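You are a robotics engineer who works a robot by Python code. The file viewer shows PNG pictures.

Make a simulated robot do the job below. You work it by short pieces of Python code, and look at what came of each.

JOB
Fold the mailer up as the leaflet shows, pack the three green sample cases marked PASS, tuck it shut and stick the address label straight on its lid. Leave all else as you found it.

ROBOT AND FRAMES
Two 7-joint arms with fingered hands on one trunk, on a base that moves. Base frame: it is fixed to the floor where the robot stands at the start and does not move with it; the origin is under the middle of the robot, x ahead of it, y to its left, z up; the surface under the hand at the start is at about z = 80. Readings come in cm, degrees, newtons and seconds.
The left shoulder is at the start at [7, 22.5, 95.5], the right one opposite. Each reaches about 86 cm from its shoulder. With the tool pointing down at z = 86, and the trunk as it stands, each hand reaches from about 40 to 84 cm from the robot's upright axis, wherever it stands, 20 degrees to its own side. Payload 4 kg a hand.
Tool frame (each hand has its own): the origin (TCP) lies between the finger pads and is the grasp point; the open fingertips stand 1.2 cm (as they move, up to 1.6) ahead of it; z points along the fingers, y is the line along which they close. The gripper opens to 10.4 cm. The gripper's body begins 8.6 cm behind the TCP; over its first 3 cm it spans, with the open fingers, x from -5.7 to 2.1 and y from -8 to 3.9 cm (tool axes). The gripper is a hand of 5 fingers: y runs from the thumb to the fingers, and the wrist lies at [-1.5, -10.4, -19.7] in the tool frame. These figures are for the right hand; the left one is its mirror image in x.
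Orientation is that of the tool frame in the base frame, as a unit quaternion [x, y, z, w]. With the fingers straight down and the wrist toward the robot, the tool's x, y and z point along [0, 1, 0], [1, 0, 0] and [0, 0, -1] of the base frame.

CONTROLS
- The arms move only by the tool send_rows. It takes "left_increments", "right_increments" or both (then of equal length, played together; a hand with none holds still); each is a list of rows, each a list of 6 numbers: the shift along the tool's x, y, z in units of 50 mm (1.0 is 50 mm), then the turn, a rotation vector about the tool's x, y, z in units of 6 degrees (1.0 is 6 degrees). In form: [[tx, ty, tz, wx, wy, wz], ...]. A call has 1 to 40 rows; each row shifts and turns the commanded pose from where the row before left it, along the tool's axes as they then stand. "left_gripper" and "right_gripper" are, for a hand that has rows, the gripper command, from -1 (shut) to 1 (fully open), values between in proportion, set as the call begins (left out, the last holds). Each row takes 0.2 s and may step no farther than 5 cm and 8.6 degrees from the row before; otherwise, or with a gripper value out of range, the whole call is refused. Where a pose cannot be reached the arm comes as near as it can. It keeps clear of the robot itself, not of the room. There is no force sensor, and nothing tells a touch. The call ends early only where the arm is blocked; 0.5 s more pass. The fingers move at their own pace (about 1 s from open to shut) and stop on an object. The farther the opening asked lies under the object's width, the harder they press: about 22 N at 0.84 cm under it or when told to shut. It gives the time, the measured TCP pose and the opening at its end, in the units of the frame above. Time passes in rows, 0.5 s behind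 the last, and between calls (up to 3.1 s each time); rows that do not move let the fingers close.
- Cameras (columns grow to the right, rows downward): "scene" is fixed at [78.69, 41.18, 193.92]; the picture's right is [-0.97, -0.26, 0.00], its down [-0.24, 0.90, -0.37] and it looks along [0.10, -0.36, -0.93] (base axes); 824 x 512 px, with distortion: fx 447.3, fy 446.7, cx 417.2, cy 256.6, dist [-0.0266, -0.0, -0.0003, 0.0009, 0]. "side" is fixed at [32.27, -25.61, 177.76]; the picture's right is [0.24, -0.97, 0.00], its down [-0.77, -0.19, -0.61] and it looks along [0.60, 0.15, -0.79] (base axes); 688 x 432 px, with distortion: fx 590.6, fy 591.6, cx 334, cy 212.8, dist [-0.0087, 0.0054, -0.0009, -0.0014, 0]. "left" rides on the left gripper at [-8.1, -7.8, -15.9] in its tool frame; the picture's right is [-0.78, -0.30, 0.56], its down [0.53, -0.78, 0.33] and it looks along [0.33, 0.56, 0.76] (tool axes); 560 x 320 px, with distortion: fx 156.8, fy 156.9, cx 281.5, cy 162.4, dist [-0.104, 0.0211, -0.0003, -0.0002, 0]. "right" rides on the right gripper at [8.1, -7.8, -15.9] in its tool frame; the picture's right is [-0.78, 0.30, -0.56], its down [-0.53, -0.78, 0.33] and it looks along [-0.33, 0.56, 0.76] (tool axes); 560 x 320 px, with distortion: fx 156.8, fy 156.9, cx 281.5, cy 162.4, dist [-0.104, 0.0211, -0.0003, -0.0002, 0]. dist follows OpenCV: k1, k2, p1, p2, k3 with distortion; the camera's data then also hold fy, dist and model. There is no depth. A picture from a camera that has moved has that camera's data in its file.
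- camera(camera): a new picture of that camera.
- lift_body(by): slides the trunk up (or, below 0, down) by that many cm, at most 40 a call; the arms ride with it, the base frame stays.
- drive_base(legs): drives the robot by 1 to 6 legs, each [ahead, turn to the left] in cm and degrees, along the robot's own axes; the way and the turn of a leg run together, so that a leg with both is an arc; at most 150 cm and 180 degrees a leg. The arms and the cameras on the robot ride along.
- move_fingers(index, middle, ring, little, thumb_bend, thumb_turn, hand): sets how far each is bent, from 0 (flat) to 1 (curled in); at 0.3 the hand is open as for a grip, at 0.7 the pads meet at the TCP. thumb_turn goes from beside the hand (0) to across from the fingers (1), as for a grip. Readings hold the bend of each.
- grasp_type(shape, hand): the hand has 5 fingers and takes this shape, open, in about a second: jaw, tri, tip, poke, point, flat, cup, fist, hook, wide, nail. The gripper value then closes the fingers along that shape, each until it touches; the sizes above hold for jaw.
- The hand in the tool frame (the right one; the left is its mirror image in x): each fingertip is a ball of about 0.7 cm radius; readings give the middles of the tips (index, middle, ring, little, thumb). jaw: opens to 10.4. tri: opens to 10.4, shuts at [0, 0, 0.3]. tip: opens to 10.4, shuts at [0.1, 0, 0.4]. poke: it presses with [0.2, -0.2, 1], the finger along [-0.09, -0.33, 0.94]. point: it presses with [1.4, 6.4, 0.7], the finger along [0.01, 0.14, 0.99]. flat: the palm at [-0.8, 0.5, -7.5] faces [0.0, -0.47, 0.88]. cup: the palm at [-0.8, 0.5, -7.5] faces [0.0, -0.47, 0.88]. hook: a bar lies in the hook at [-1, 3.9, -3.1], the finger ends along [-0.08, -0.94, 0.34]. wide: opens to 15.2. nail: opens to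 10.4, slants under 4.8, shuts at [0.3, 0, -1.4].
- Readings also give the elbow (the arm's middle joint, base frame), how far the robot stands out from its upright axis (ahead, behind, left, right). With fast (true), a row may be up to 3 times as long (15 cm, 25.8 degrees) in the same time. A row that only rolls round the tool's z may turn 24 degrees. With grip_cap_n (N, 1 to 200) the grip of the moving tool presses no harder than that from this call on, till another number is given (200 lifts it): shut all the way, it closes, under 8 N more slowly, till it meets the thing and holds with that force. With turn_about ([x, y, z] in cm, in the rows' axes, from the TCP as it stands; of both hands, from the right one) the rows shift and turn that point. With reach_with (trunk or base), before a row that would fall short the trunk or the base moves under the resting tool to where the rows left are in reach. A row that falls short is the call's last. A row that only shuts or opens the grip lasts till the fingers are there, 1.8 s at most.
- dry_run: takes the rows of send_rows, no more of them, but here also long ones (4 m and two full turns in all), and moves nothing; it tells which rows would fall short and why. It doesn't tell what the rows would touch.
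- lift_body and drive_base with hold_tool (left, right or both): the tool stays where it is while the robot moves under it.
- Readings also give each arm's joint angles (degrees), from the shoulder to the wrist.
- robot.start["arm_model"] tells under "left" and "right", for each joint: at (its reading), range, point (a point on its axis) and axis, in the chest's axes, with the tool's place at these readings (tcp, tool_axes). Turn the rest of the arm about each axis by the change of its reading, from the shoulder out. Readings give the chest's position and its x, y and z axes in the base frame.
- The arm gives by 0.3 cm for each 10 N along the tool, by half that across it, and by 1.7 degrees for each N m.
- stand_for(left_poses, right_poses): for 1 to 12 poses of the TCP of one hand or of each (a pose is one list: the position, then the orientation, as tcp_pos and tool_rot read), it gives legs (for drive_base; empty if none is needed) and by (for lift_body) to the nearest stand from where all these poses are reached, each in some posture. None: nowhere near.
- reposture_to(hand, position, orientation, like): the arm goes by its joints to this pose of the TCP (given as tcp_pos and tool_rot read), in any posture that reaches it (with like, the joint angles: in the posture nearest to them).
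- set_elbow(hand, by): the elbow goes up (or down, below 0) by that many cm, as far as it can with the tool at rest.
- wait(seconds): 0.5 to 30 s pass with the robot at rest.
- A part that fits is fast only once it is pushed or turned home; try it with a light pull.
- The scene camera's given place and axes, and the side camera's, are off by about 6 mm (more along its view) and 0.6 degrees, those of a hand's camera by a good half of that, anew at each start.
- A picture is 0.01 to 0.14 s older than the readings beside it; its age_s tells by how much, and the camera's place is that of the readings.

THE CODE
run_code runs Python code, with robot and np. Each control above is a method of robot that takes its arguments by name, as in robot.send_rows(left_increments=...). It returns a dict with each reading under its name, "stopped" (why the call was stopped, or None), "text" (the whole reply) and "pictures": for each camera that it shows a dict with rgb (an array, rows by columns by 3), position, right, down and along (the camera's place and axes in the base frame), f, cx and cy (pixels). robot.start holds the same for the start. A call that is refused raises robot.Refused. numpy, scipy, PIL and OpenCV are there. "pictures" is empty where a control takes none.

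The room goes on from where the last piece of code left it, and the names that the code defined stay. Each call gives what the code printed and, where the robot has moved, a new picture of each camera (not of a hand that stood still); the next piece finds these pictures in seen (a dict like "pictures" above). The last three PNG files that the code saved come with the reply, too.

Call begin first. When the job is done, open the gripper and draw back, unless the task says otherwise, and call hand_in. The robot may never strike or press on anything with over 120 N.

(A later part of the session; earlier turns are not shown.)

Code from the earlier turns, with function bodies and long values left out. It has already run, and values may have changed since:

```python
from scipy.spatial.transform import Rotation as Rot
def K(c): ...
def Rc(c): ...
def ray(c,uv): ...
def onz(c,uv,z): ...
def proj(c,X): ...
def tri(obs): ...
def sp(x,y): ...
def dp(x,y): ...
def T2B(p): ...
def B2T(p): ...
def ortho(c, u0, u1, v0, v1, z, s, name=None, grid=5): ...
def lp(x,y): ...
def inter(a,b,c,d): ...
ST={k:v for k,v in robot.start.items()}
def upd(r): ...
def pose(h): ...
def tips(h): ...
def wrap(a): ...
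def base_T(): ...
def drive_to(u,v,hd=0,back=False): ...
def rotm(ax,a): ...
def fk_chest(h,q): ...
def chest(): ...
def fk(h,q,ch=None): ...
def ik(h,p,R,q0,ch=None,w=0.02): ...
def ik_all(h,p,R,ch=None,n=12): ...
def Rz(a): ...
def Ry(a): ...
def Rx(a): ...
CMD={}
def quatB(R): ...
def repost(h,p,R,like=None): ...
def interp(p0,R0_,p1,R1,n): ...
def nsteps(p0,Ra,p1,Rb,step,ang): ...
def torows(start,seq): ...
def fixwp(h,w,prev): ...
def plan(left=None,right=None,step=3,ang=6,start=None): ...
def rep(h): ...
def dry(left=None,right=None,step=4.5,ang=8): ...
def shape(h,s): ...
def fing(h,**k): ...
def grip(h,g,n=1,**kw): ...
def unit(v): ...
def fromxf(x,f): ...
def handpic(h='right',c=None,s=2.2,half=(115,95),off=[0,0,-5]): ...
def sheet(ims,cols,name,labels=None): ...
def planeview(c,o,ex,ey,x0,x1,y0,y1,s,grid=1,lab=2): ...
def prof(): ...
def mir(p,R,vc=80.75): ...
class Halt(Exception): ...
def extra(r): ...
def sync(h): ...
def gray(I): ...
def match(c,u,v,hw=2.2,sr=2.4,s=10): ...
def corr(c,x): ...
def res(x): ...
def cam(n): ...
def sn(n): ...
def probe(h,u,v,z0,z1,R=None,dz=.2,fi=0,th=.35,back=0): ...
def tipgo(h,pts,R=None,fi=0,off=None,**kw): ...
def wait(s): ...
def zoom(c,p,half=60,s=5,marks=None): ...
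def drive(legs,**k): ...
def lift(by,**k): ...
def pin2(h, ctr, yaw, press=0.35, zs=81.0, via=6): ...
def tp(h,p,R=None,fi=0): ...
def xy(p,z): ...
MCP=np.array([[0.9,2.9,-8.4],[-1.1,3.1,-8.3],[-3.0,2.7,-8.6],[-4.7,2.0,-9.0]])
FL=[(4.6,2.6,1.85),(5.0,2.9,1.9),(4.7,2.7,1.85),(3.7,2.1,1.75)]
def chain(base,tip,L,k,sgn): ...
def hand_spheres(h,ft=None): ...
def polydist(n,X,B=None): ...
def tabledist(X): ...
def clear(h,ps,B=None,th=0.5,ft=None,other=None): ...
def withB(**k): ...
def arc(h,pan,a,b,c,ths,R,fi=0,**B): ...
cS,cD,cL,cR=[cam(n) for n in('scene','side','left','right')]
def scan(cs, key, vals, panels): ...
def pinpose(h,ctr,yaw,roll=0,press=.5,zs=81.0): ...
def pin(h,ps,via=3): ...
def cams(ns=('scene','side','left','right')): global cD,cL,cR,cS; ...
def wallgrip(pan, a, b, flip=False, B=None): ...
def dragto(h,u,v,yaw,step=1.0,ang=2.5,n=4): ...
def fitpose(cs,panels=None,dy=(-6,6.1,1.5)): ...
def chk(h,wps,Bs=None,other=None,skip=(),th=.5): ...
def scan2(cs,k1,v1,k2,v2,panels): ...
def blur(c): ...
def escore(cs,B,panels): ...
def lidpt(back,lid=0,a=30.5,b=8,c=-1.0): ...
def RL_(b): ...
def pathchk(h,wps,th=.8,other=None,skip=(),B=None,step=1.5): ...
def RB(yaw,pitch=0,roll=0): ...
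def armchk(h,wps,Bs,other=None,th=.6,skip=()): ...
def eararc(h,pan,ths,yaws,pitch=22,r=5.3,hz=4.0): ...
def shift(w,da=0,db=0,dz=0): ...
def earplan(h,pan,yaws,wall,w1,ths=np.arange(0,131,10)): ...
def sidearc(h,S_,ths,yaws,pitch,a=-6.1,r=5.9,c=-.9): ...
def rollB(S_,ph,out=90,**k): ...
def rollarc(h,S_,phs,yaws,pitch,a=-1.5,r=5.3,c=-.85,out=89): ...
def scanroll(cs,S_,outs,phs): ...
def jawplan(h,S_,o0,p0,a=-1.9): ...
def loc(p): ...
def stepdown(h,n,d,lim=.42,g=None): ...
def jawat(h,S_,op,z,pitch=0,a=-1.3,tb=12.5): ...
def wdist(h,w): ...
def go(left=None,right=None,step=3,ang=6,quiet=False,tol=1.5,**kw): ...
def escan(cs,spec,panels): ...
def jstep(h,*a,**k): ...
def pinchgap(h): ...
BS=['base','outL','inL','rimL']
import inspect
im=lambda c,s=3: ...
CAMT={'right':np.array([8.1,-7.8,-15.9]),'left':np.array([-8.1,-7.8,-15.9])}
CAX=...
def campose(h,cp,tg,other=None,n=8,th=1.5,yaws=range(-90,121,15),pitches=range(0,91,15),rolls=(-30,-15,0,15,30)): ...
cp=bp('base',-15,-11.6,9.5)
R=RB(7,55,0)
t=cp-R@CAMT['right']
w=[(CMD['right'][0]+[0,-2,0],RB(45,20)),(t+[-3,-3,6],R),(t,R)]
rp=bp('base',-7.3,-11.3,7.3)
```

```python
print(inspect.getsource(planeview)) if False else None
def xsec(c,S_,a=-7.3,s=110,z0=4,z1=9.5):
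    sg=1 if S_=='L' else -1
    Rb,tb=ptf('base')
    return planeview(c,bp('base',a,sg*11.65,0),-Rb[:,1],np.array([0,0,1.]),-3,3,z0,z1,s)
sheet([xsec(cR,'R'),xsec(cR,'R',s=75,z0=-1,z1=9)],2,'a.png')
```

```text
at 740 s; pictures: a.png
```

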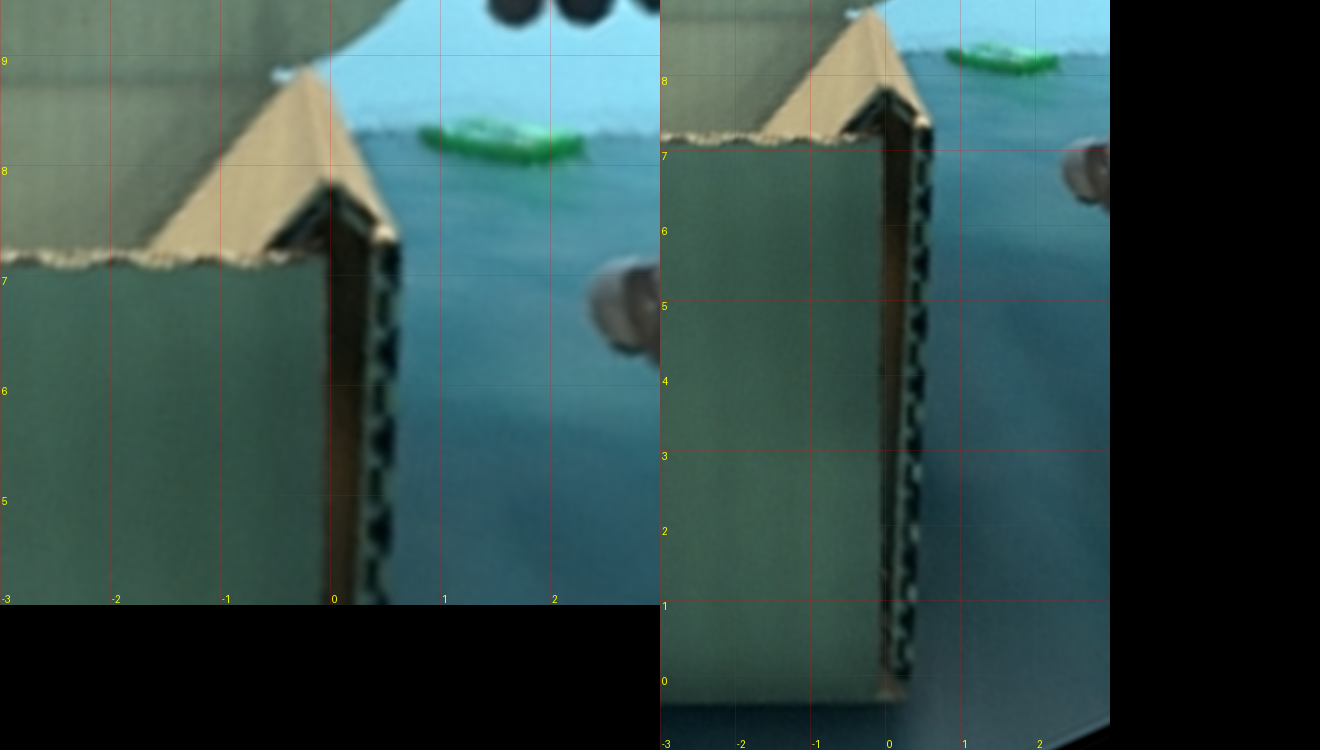

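```python
BX.update(outR=87.5,rimR=51,inR=84)
t0=CMD['right'][0]
w=[(t0+[-3,-3,6],CMD['right'][1]),(np.array([65.,58,98]),RB(45,20)),(np.array([66.,60,98]),RB(90,-15))]
pathchk('right',w,th=2,other=pose('left'))
go(right=w)
shape('right','hook'); print(ST['right_fingertips'], {k:v for k,v in ST.items() if 'bend' in k or 'finger' in k and 'tips' not in k})
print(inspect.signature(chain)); print(MCP,FL)
```

```text
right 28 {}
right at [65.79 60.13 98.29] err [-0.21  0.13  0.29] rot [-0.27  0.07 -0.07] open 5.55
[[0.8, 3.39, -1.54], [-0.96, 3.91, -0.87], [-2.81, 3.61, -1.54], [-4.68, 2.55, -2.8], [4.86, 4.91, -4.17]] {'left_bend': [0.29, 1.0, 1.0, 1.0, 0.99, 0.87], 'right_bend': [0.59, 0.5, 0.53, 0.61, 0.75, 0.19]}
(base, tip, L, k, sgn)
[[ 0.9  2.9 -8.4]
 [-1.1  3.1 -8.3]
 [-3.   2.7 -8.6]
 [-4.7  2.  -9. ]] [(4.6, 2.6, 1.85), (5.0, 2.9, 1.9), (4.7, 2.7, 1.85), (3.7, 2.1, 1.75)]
at 747 s; pictures: scene, right, side
```

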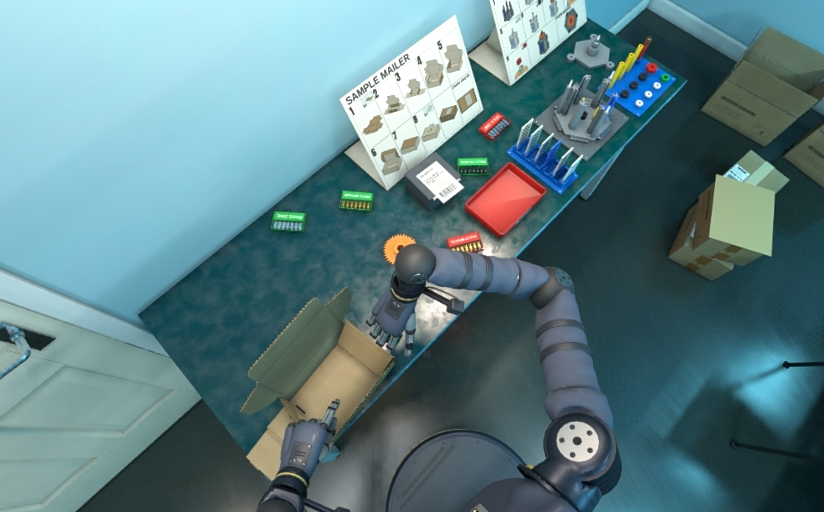

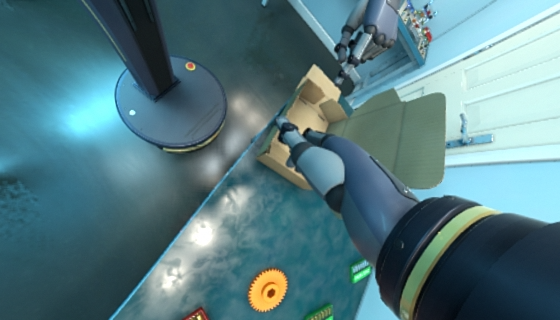

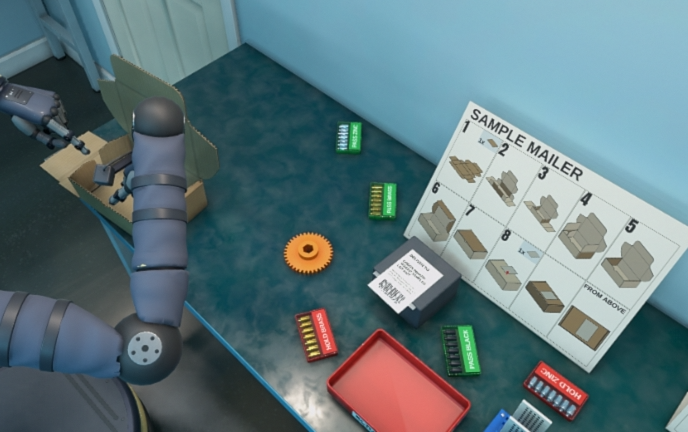

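```python
fing('right',thumb_turn=1,thumb_bend=.25); 
for i in range(3):
    print(ST['right_fingertips'],ST['right_bend'])
    if abs(ST['right_bend'][5]-1)<.05 and abs(ST['right_bend'][4]-.25)<.05: break
    wait(1)
print(ST['right_fingertips'],ST['right_bend'])
ft=np.array(ST['right_fingertips'])
for i in range(4): print(np.round(chain(MCP[i],ft[i],FL[i],.7,1),1).tolist())
```

```text
[[0.8, 3.39, -1.54], [-0.99, 3.67, -1.06], [-2.76, 3.1, -1.59], [-4.69, 2.05, -3.04], [7.94, -1.82, -2.45]] [0.6, 0.53, 0.58, 0.67, 0.32, 0.35]
[[0.8, 3.39, -1.54], [-0.99, 3.67, -1.06], [-2.76, 3.1, -1.59], [-4.69, 2.05, -3.04], [5.43, -6.18, -1.19]] [0.6, 0.53, 0.58, 0.67, 0.26, 0.63]
[[0.8, 3.39, -1.54], [-0.99, 3.67, -1.06], [-2.76, 3.1, -1.59], [-4.69, 2.05, -3.04], [0.71, -6.47, -0.03]] [0.6, 0.53, 0.58, 0.67, 0.35, 0.94]
[[0.8, 3.39, -1.54], [-0.99, 3.67, -1.06], [-2.76, 3.1, -1.59], [-4.69, 2.05, -3.04], [0.13, -6.39, 0.09]] [0.6, 0.53, 0.58, 0.67, 0.34, 0.97]
[[0.9, 2.9, -8.4], [0.8, 5.9, -4.9], [0.8, 5.0, -2.4], [0.8, 3.4, -1.5]]
[[-1.1, 3.1, -8.3], [-1.0, 6.4, -4.6], [-1.0, 5.4, -1.9], [-1.0, 3.7, -1.1]]
[[-3.0, 2.7, -8.6], [-2.9, 5.7, -5.0], [-2.8, 4.7, -2.4], [-2.8, 3.1, -1.6]]
[[-4.7, 2.0, -9.0], [-4.7, 4.2, -6.0], [-4.7, 3.5, -4.0], [-4.7, 2.0, -3.0]]
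at 751 s; pictures: scene, right, side
```

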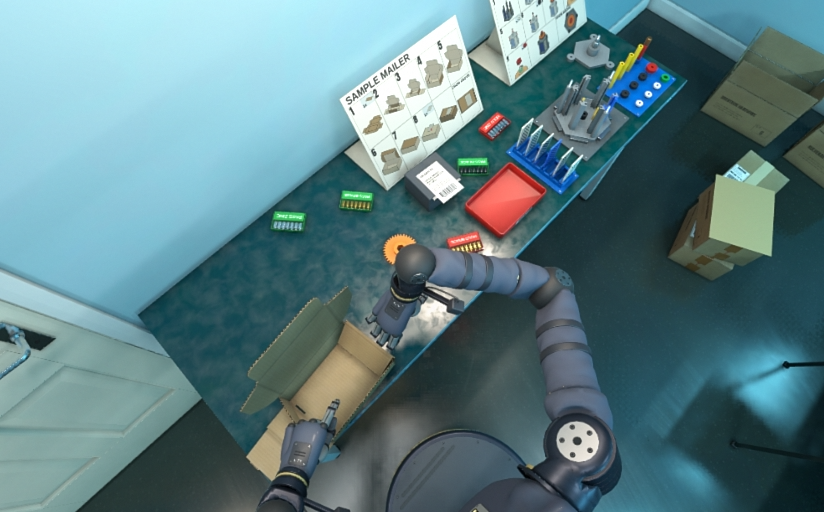

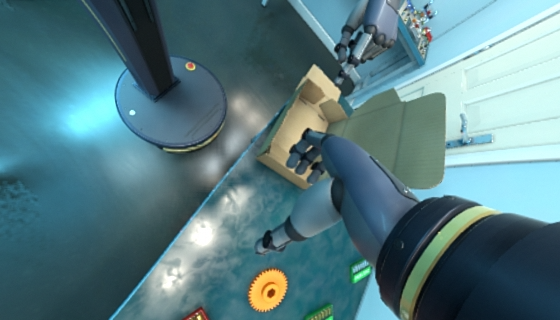

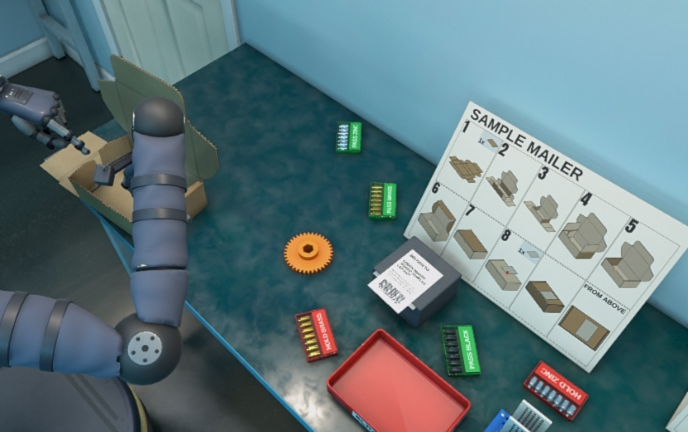

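```python
fing('right',index=.5,middle=.53,ring=.47,little=.4,thumb_bend=.2); wait(.5)
print(ST['right_fingertips'],ST['right_bend'])
RH=RB(90,-25)
def hk(b,z,a=0.8,R=None): return tp('right',bp('base',a,b,z),RH if R is None else R,1)
wA=[(CMD['right'][0]+[0,6,0],RH),hk(-4.4,11),hk(-4.4,1.0),hk(-7.4,1.0)]
pathchk('right',wA,th=1.2,other=pose('left'))
p,R=wA[-1]; print([loc(p+R@np.array(f)).round(2).tolist() for f in ST['right_fingertips']])
print(np.round([loc(x) for x in poly('inR')],2))
Bh=withB(outR=88,rimR=85,inR=5)
print(np.round([loc(x) for x in poly('inR',Bh)],2))
print(clear('right',hk(-5.3,6.4),Bh,th=1.5))
wl=tp('left',bp('base',-5,-9.8,8.0),RB(-35,5)); print(clear('left',wl,Bh,th=1.5,other=hk(-5.3,6.4)))
dry(right=wA+[hk(-5.3,6.4)])
```

```text
[[0.6, 1.77, -0.4], [-1.13, 2.86, 0.29], [-2.73, 3.21, -0.27], [-5.04, 0.98, -2.25], [0.15, -6.85, -0.22]] [0.68, 0.54, 0.53, 0.71, 0.26, 0.97]
right 20 {('thumb3', 'outR'): (-0.8, 17), ('thumb3', 'rimR'): (-0.8, 17), ('thumb3', 'inR'): (-0.6, 17), ('thumb3', 'feR'): (0.3, 17), ('thumb2', 'outR'): (-0.4, 17), ('thumb2', 'rimR'): (-0.7, 17), ('middle3', 'inR'): (0.6, 19), ('thumb2', 'inR'): (-0.6, 17), ('index3', 'inR'): (-0.5, 19), ('middle2', 'base'): (0.7, 17), ('ring3', 'base'): (0.6, 17), ('middle3', 'base'): (0.2, 17), ('thumb2', 'feR'): (0.6, 17), ('thumb3', 'beR'): (1.0, 17), ('little3', 'inR'): (-0.4, 19), ('middle2', 'table'): (1.1, 17), ('ring3', 'table'): (0.9, 17), ('middle3', 'table'): (0.6, 17), ('thumb1', 'rimR'): (1.1, 18), ('thumb1', 'inR'): (1.1, 18), ('index2', 'inR'): (-0.5, 19), ('ring3', 'inR'): (0.2, 19), ('middle2', 'inR'): (0.5, 19), ('ring2', 'inR'): (0.3, 19), ('little2', 'inR'): (0.3, 19)}
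[[-0.93, -8.1, 2.09], [0.8, -7.4, 1.0], [2.4, -6.85, 1.36], [4.71, -8.03, 4.1], [-0.48, -15.98, 5.57]]
[[ -7.2  -11.4    7.69]
 [ -6.85  -6.17   2.89]
 [  6.85  -6.17   2.89]
 [  7.2  -11.4    7.69]]
[[ -7.2  -11.16   7.29]
 [ -6.85  -4.06   7.53]
 [  6.85  -4.06   7.53]
 [  7.2  -11.16   7.29]]
{('index2', 'inR'): -0.4, ('middle2', 'inR'): -0.0, ('ring2', 'inR'): 0.1, ('ring3', 'inR'): -0.4, ('little3', 'inR'): 1.2, ('middle3', 'inR'): -0.1, ('index3', 'inR'): -0.8}
{('index3', 'feR'): 0.8, ('index3', 'outR'): 1.4, ('index3', 'rimR'): 0.7, ('index3', 'inR'): -0.1, ('little1', 'hand'): 1.3}
every row is in reach
right fingertips at the last pose, as now bent (base frame): [[96.4, 29.6, 87.9], [98.2, 29.5, 86.9], [99.9, 29.5, 87.3], [101.6, 27.5, 89.9], [93.8, 22.2, 91.4]]
at 753 s; pictures: scene, right, side
```

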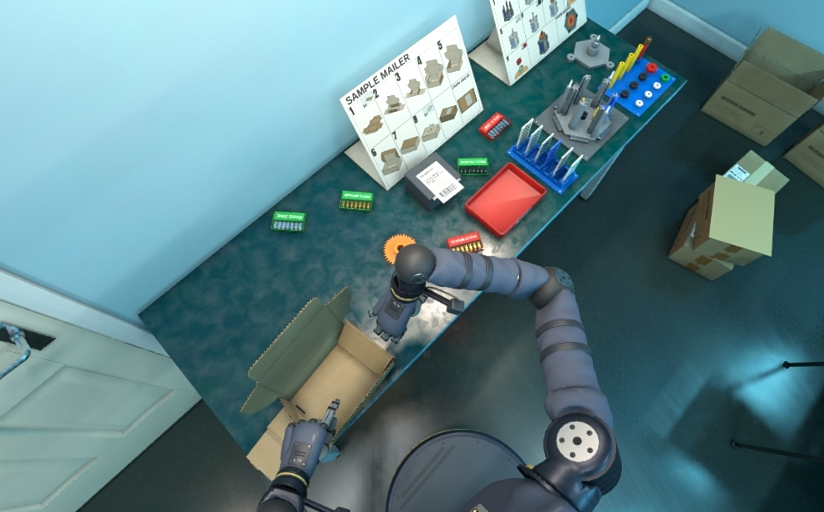

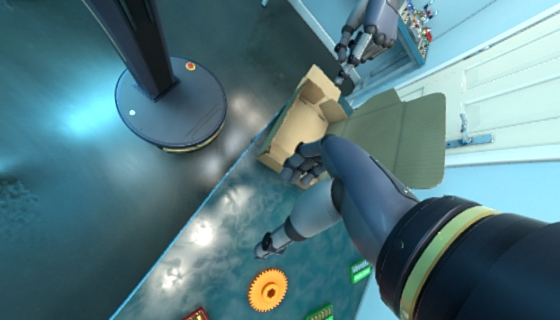

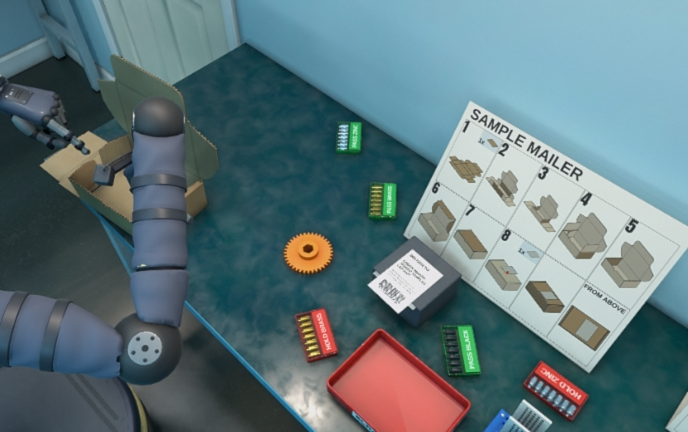

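```python
shape('right','hook'); wait(1); print(ST['right_fingertips'],ST['right_bend'])
fing('right',thumb_turn=1,thumb_bend=0); wait(4); print(ST['right_fingertips'],ST['right_bend'])
for pit in (-15,-25):
    RH=RB(90,pit)
    wA=[(CMD['right'][0]+[0,6,0],RH),hk(-4.9,11),hk(-4.9,1.0),hk(-7.2,1.0)]
    pathchk('right',wA,th=1.0,other=pose('left'))
    p,R=wA[-1]; print([loc(p+R@np.array(f)).round(2).tolist() for f in ST['right_fingertips']])
```

```text
[[0.79, 3.24, -1.58], [-1.0, 3.66, -1.11], [-2.83, 3.14, -1.48], [-4.58, 2.25, -3.12], [4.88, 4.76, -4.2]] [0.59, 0.53, 0.58, 0.67, 0.76, 0.13]
[[0.79, 3.24, -1.58], [-1.0, 3.66, -1.11], [-2.83, 3.14, -1.48], [-4.65, 2.18, -3.06], [0.24, -7.53, -0.52]] [0.59, 0.53, 0.58, 0.67, 0.1, 0.96]
right 20 {('middle3', 'inR'): (0.6, 16), ('ring3', 'inR'): (0.1, 16), ('index3', 'inR'): (0.2, 16), ('little3', 'inR'): (-0.6, 19), ('middle2', 'base'): (0.4, 17), ('ring3', 'base'): (0.7, 17), ('middle3', 'base'): (0.2, 17), ('index3', 'base'): (0.8, 17), ('thumb1', 'outR'): (-0.0, 17), ('thumb2', 'outR'): (0.2, 17), ('thumb1', 'rimR'): (-0.1, 17), ('thumb2', 'rimR'): (0.2, 17), ('thumb1', 'inR'): (-0.1, 17), ('thumb2', 'inR'): (0.4, 17), ('middle2', 'table'): (0.8, 17), ('middle3', 'table'): (0.6, 17), ('ring2', 'inR'): (-0.0, 19), ('little2', 'inR'): (-0.3, 19), ('index2', 'inR'): (0.1, 19), ('middle2', 'inR'): (0.7, 19)}
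[[-0.99, -7.48, 1.56], [0.8, -7.2, 1.0], [2.63, -7.61, 1.49], [4.45, -8.12, 3.27], [-0.44, -18.16, 3.33]]
right 19 {('ring3', 'inR'): (0.2, 15), ('middle3', 'inR'): (0.6, 15), ('index3', 'inR'): (0.3, 15), ('index2', 'base'): (0.8, 16), ('middle2', 'base'): (0.1, 16), ('ring2', 'base'): (0.9, 16), ('ring3', 'base'): (0.8, 16), ('middle3', 'base'): (0.1, 16), ('index3', 'base'): (0.8, 16), ('thumb1', 'outR'): (1.0, 16), ('thumb2', 'outR'): (0.4, 16), ('thumb1', 'rimR'): (0.4, 16), ('thumb2', 'rimR'): (0.3, 16), ('thumb1', 'inR'): (0.4, 16), ('little3', 'inR'): (-0.8, 18), ('thumb2', 'inR'): (0.3, 16), ('middle2', 'table'): (0.5, 16), ('middle3', 'table'): (0.5, 16), ('little2', 'inR'): (-0.1, 18), ('index2', 'inR'): (0.5, 18), ('ring2', 'inR'): (0.3, 18)}
[[-0.99, -7.38, 1.6], [0.8, -7.2, 1.0], [2.63, -7.51, 1.56], [4.45, -7.72, 3.39], [-0.44, -17.59, 5.19]]
at 760 s; pictures: scene, right, side
```

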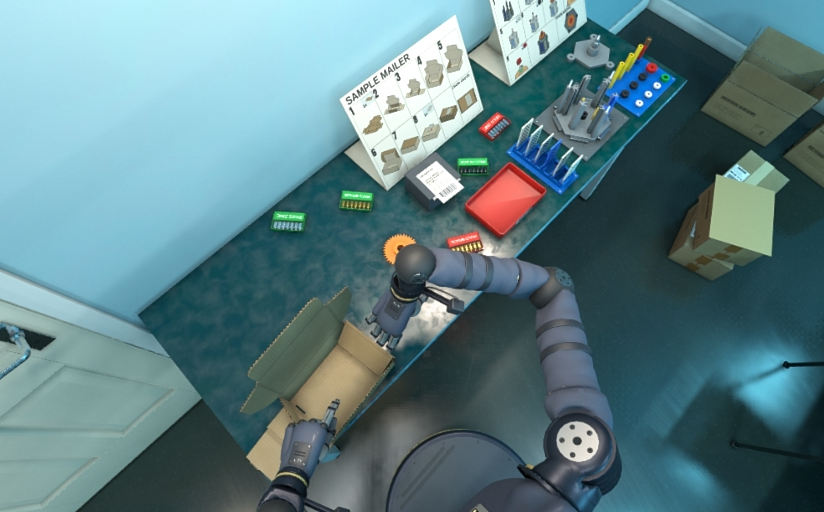

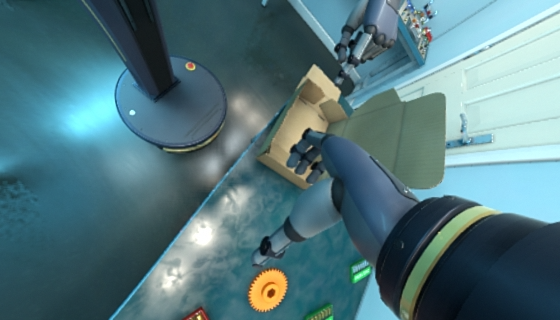

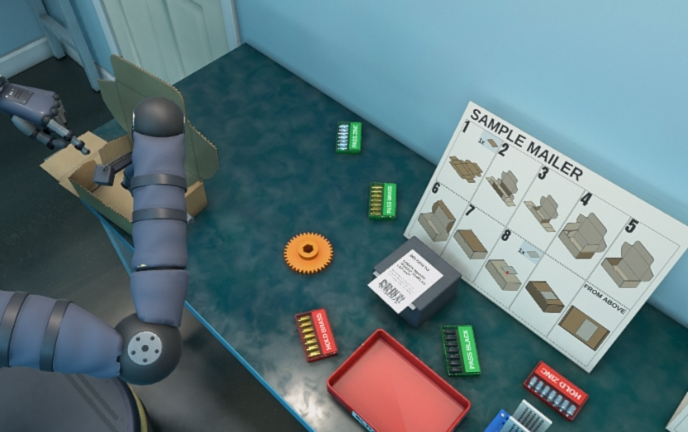

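```python
fing('right',little=.15); wait(3); print(ST['right_fingertips'],ST['right_bend'])
RH=RB(90,-22)
wA=[(CMD['right'][0]+[0,6,0],RH),hk(-4.9,11),hk(-4.9,3.0),hk(-5.3,1.6),hk(-6.0,1.05),hk(-7.2,1.0)]
pathchk('right',wA,th=.8,other=pose('left'),step=.5)
go(right=wA[:2]); go(right=wA[2:3],step=1.5)
print([loc(x).round(2).tolist() for x in tips('right')])
CS=cams()
rq=bp('base',0,-7,3)
sheet([zoom(cL,rq,45,9),zoom(cR,rq,60,7)],2,'a.png')
```

```text
[[0.79, 3.24, -1.58], [-1.0, 3.66, -1.11], [-2.83, 3.14, -1.48], [-6.21, 4.61, -1.96], [0.2, -7.58, -0.54]] [0.59, 0.53, 0.58, 0.38, 0.07, 0.95]
right 55 {('middle3', 'inR'): (0.4, 47), ('ring3', 'inR'): (-0.1, 48), ('index3', 'inR'): (0.0, 48), ('middle3', 'base'): (0.2, 51), ('little3', 'back'): (0.7, 50), ('thumb1', 'rimR'): (0.6, 51), ('thumb1', 'inR'): (0.6, 51), ('middle2', 'base'): (0.2, 52), ('ring3', 'base'): (0.7, 54), ('little3', 'base'): (0.6, 53), ('little3', 'inR'): (-0.5, 54), ('little2', 'inR'): (-0.4, 54), ('middle2', 'table'): (0.6, 51), ('middle3', 'table'): (0.6, 51), ('index2', 'inR'): (0.4, 54), ('ring2', 'inR'): (0.2, 54), ('index3', 'base'): (0.8, 54)}
right at [69.87 71.32 91.76] err [-0.22  0.27  0.12] rot [ 0.02 -0.08 -0.15] open 9.51
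right at [69.98 71.13 83.83] err [-0.11  0.08  0.19] rot [ 0.22 -0.25 -0.09] open 9.56
[[-1.08, -5.02, 3.79], [0.71, -4.81, 3.21], [2.54, -5.15, 3.75], [4.79, -1.51, 3.53], [-0.52, -15.45, 6.85]]
at 767 s; pictures: scene, right, side, a.png
```

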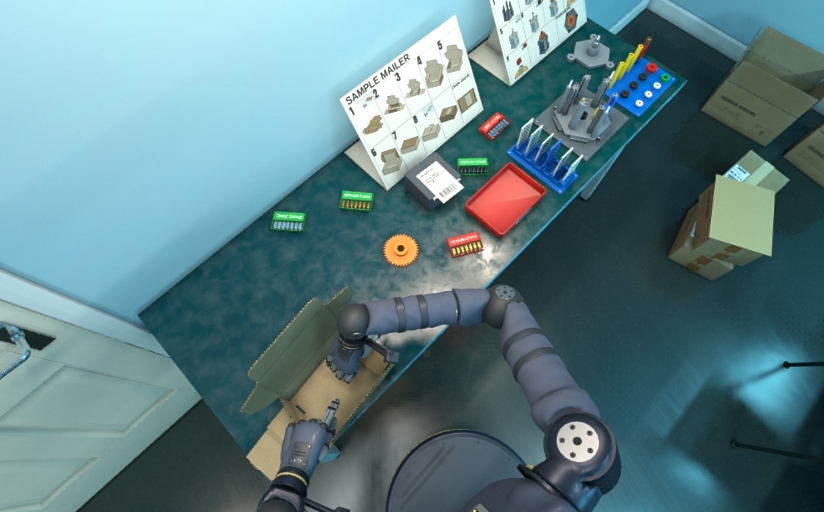

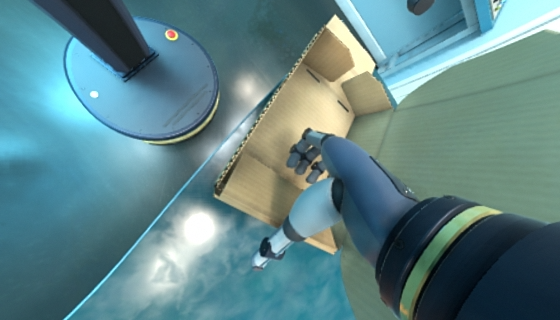

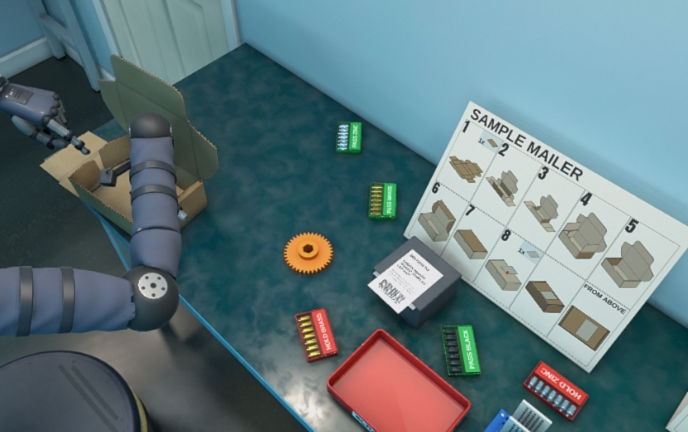

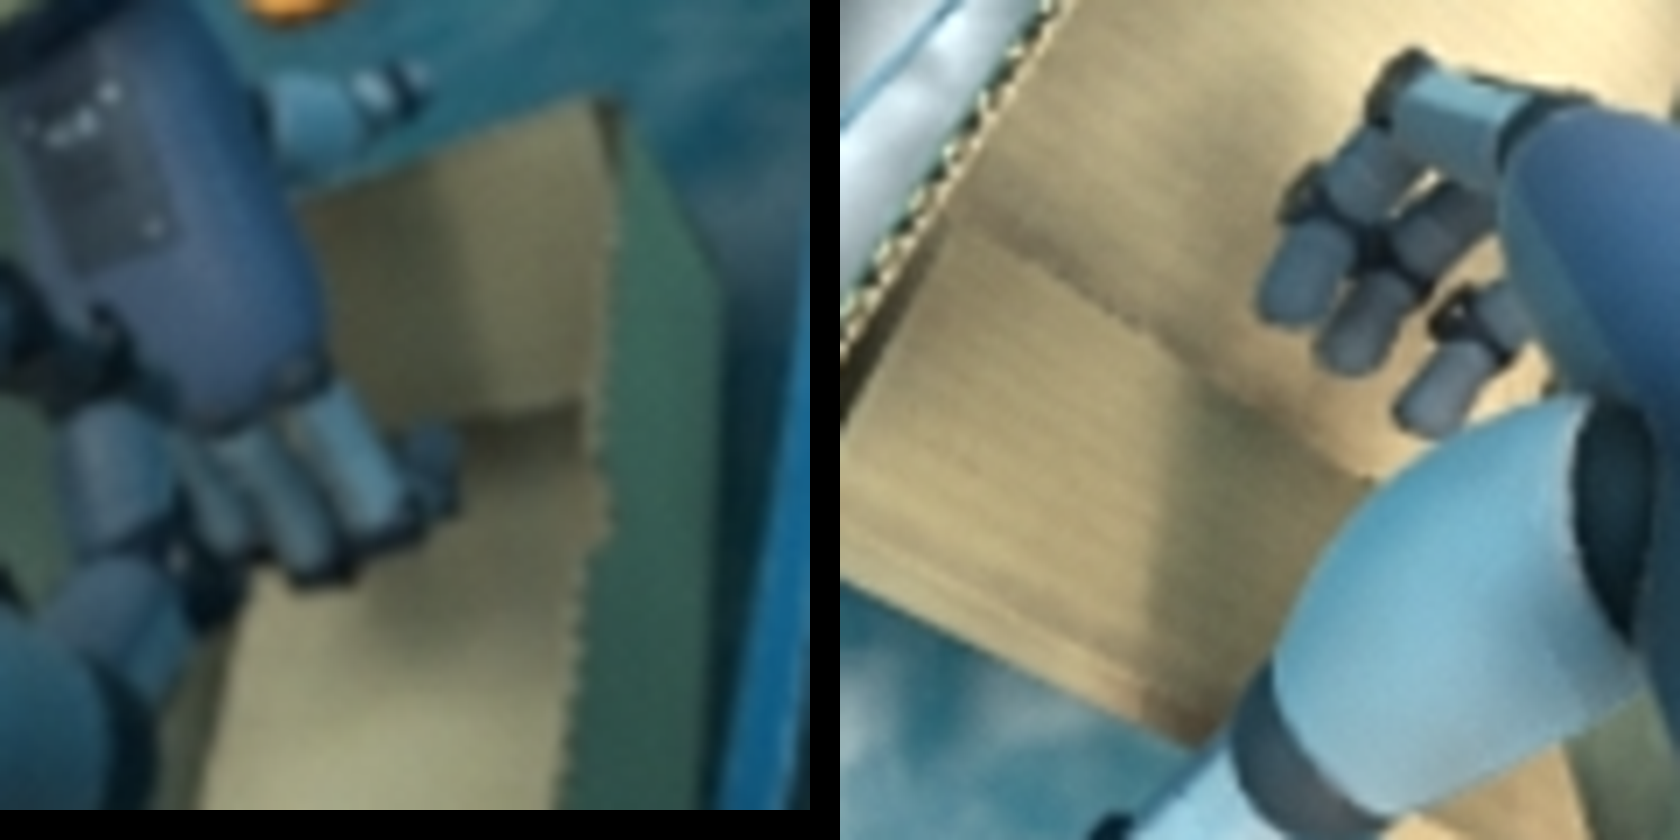

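```python
go(right=[hk(-5.3,1.4),hk(-6.0,.9),hk(-7.3,.85)],step=.6)
print([loc(x).round(2).tolist() for x in tips('right')])
i1=zoom(cam('right'),rq,60,7)
go(right=[hk(-7.2,2.0),hk(-6.3,3.4)],step=.6)
CS=cams()
sheet([i1,zoom(cR,rq,60,7),zoom(cL,rq,45,9)],2,'a.png')
```

```text
right at [70.07 69.08 82.15] err [-0.33  0.41  0.66] rot [ 0.04 -0.47 -0.3 ] open 9.87
[[-1.25, -7.06, 2.09], [0.55, -6.86, 1.52], [2.37, -7.21, 2.07], [4.66, -3.5, 1.83], [0.22, -17.6, 5.8]]
right at [69.86 69.79 84.1 ] err [-0.41  0.13  0.06] rot [ 0.06 -0.18 -0.13] open 9.69
at 771 s; pictures: scene, right, side, a.png
```

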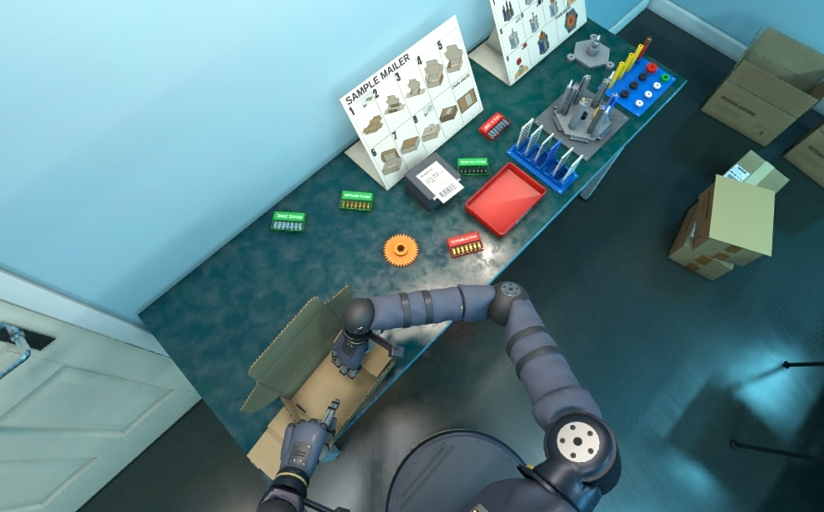

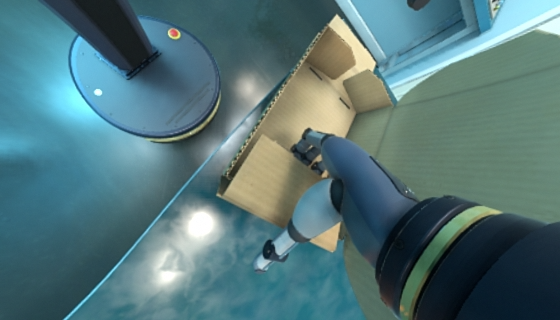

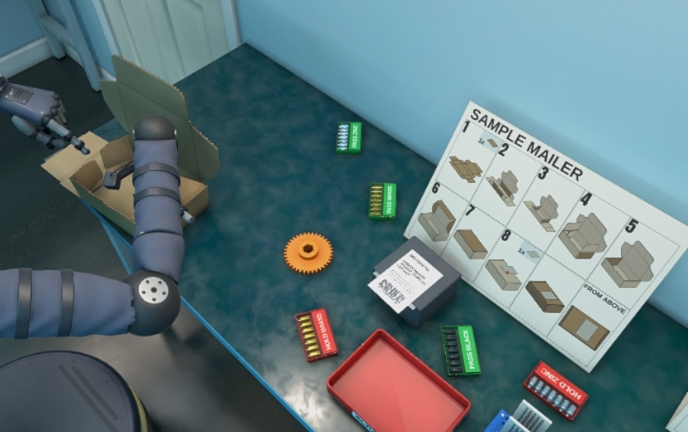

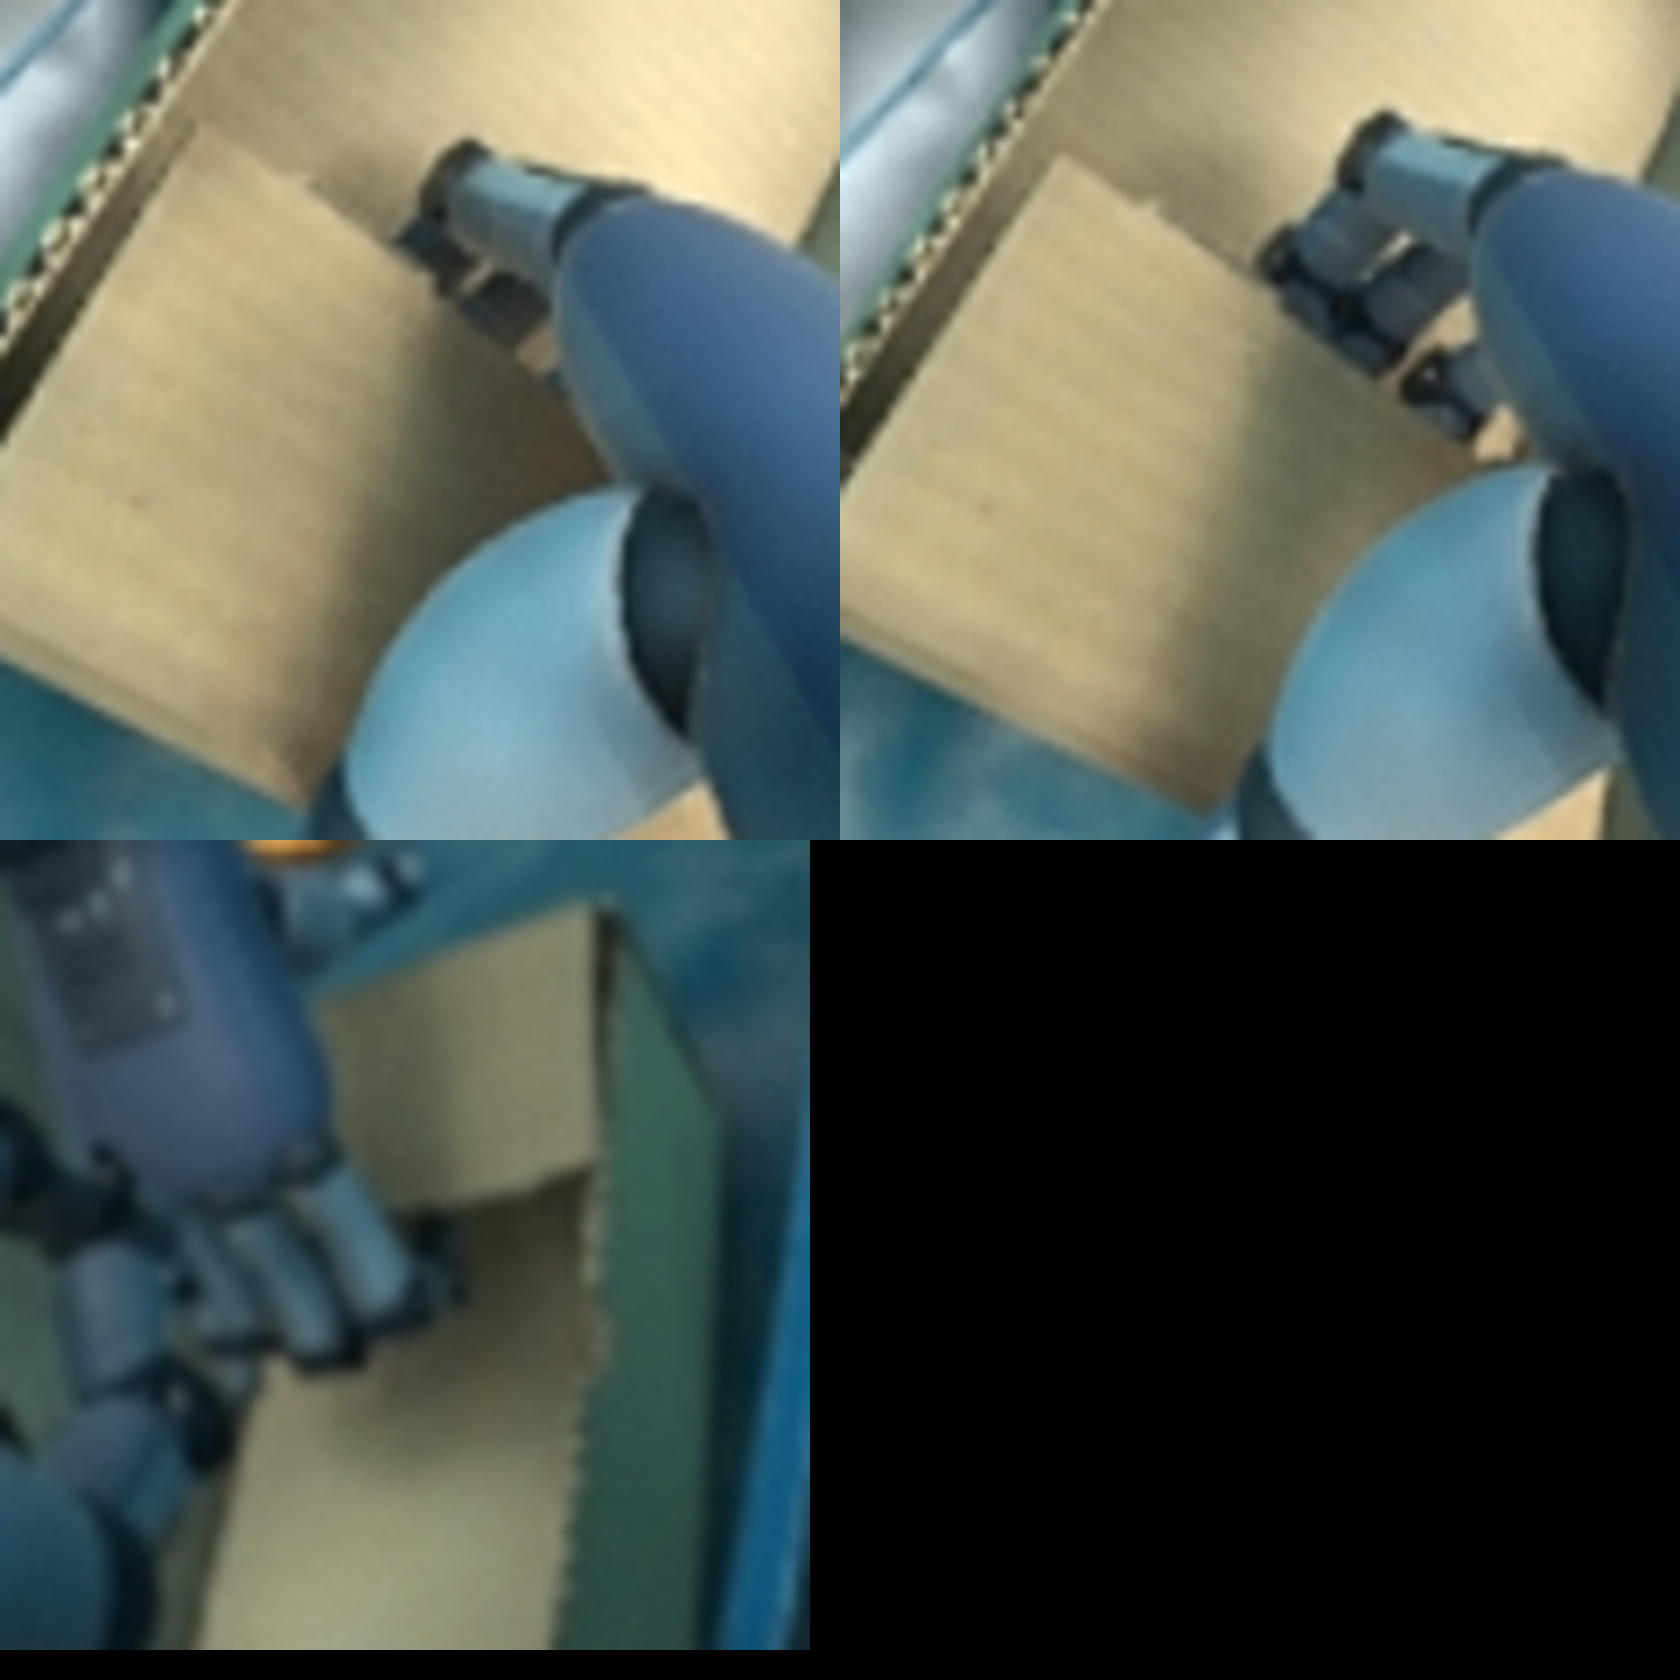

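```python
edgefit([cS,cD],['u','v','yaw'],BS)
BX.update(outR=82,rimR=45,inR=76)
edgefit([cS,cR,cL],['outR','inR'],['inR','outR'])
edgefit([cS,cD],['back','lid'],['lid','tuck','dustL','dustR','back'])
print(np.round([loc(x) for x in poly('inR')],2))
print([loc(x).round(2).tolist() for x in tips('right')])
sheet([view(cR,ctr=rq,half=80),view(cL,ctr=rq,half=60)],2,'a.png')
```

```text
{'u': 69.29, 'v': 79.53, 'yaw': 7.28} n [83, 98] med 0.28
{'outR': 77.12, 'inR': 69.39} n [19, 31, 35] med 0.27
{'back': 77.46, 'lid': 9.17} n [54, 17] med 0.26
[[ -7.2  -12.86   7.65]
 [ -6.85  -5.9    6.24]
 [  6.85  -5.9    6.24]
 [  7.2  -12.86   7.65]]
[[-1.45, -6.13, 4.05], [0.34, -5.92, 3.46], [2.17, -6.26, 4.01], [4.4, -2.69, 3.69], [-0.7, -16.67, 7.45]]
at 771 s; pictures: a.png
```

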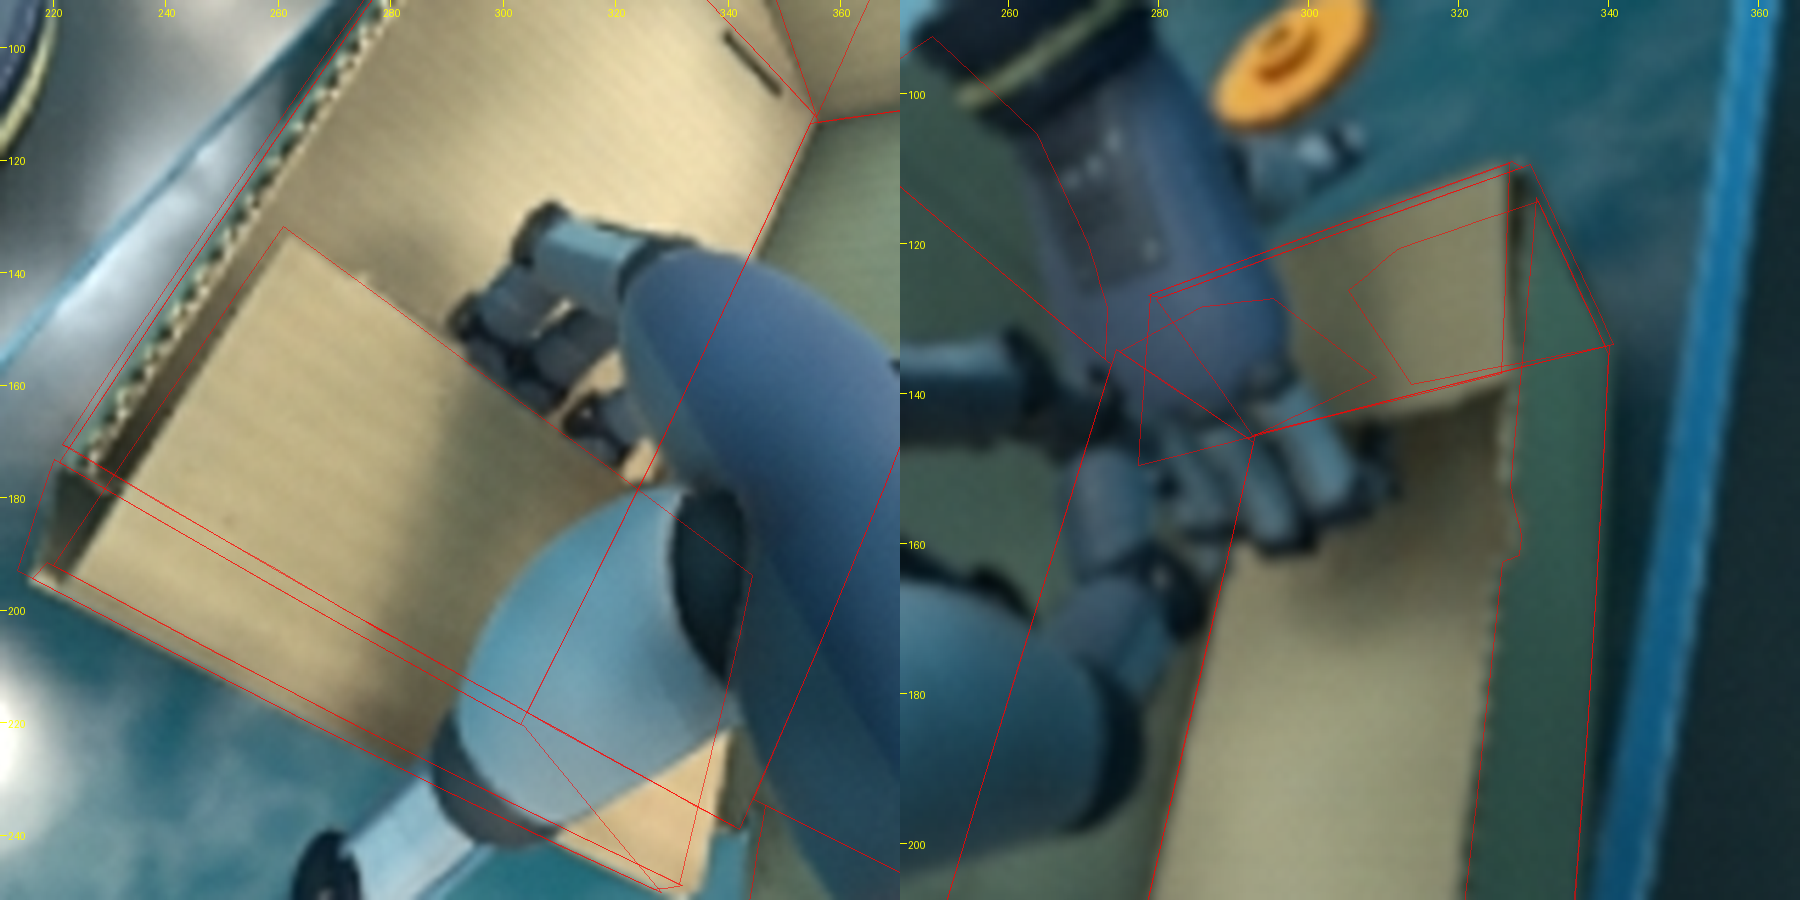

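```python
RP=RB(-25,8)
wl=[tp('left',bp('base',-11,-3,17),RB(-50,10)),tp('left',bp('base',-7,-11,13),RB(-30,8)),tp('left',bp('base',-5.3,-12.1,9.4),RP),tp('left',bp('base',-5.3,-12.1,8.0),RP)]
print([round(wdist('left',x)) for x in wl])
pathchk('left',wl,th=2.5,other=pose('right')); 
print(clear('left',wl[-1],th=2.5,other=hk(-6.6,7.2)))
dry(left=wl)
```

```text
[25, 35, 38, 38]
left 18 {('index2', 'hand'): (1.3, 12), ('index1', 'hand'): (-1.0, 13), ('palm', 'hand'): (-0.7, 13), ('middle1', 'hand'): (0.2, 13), ('ring1', 'hand'): (1.9, 13), ('index3', 'hand'): (1.9, 16), ('index3', 'rimR'): (0.0, 17), ('index3', 'inR'): (-0.3, 17), ('index3', 'feR'): (0.3, 17), ('index3', 'outR'): (0.7, 17), ('index3', 'front'): (2.0, 17), ('thumb3', 'front'): (2.2, 17), ('index2', 'front'): (2.2, 17), ('thumb3', 'feR'): (2.4, 17), ('index2', 'feR'): (1.6, 17), ('index2', 'outR'): (2.3, 17), ('index2', 'rimR'): (1.5, 17), ('index2', 'inR'): (1.4, 17)}
{('index3', 'front'): 2.0, ('thumb3', 'front'): 2.2, ('index2', 'front'): 2.2, ('index3', 'feR'): 0.3, ('thumb3', 'feR'): 2.4, ('index2', 'feR'): 1.6, ('index3', 'outR'): 0.7, ('index2', 'outR'): 2.3, ('index3', 'rimR'): 0.0, ('index2', 'rimR'): 1.5, ('index3', 'inR'): -0.3, ('index2', 'inR'): 1.4}
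every row is in reach
left fingertips at the last pose, as now bent (base frame): [[90.2, 25.2, 88.5], [86.7, 32.4, 93.1], [87.6, 33.7, 93.7], [88.4, 34.6, 94.1], [87.5, 27.4, 90.7]]
at 771 s; pictures: scene, side
```

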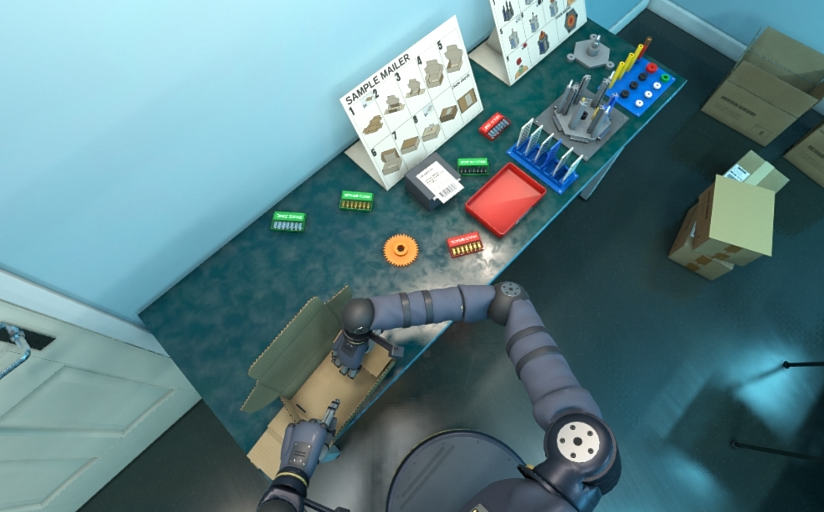

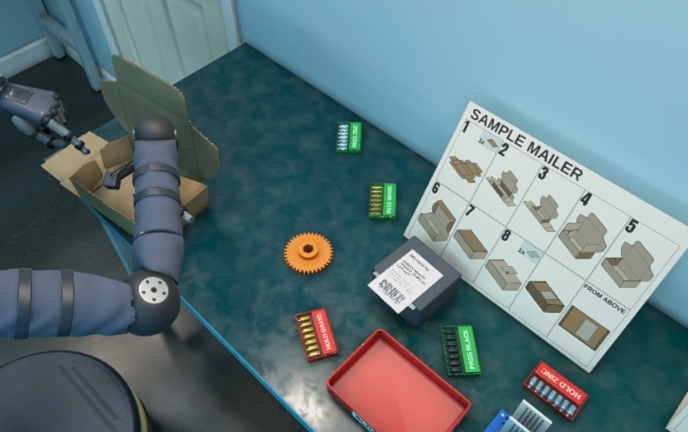

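```python
RP=RB(-25,15)
wl=[tp('left',bp('base',-11,-2,13),RB(-52,12)),tp('left',bp('base',-12,-11,10),RB(-35,15)),tp('left',bp('base',-9,-12.1,9.3),RP),tp('left',bp('base',-5.3,-12.1,9.2),RP),tp('left',bp('base',-5.3,-12.1,8.0),RP)]
print([round(wdist('left',x)) for x in wl])
pathchk('left',wl,th=2.0,other=pose('right')); 
print(clear('left',wl[-1],th=2.0,other=hk(-6.6,7.2)))
_=dry(left=wl)
```

```text
[25, 32, 36, 37, 38]
left 22 {('index3', 'front'): (1.3, 18), ('index3', 'feR'): (0.3, 21), ('index3', 'rimR'): (0.0, 21), ('index3', 'inR'): (-0.3, 21), ('index3', 'outR'): (0.7, 21), ('palm', 'hand'): (1.6, 20), ('index1', 'hand'): (1.7, 20), ('thumb3', 'front'): (1.8, 21), ('index2', 'front'): (1.9, 21), ('thumb3', 'feR'): (2.0, 21), ('index2', 'feR'): (1.5, 21), ('index2', 'rimR'): (1.4, 21), ('index2', 'inR'): (1.3, 21)}
{('index3', 'front'): 1.9, ('thumb3', 'front'): 1.8, ('index2', 'front'): 1.9, ('index3', 'feR'): 0.3, ('thumb3', 'feR'): 2.0, ('index2', 'feR'): 1.5, ('index3', 'outR'): 0.7, ('index3', 'rimR'): 0.0, ('index2', 'rimR'): 1.4, ('index3', 'inR'): -0.3, ('index2', 'inR'): 1.3}
every row is in reach
left fingertips at the last pose, as now bent (base frame): [[90.2, 25.2, 88.5], [86.4, 32.8, 92.2], [87.2, 34.1, 92.7], [88.0, 35.0, 93.1], [87.3, 27.6, 90.3]]
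at 771 s; pictures: scene, side
```

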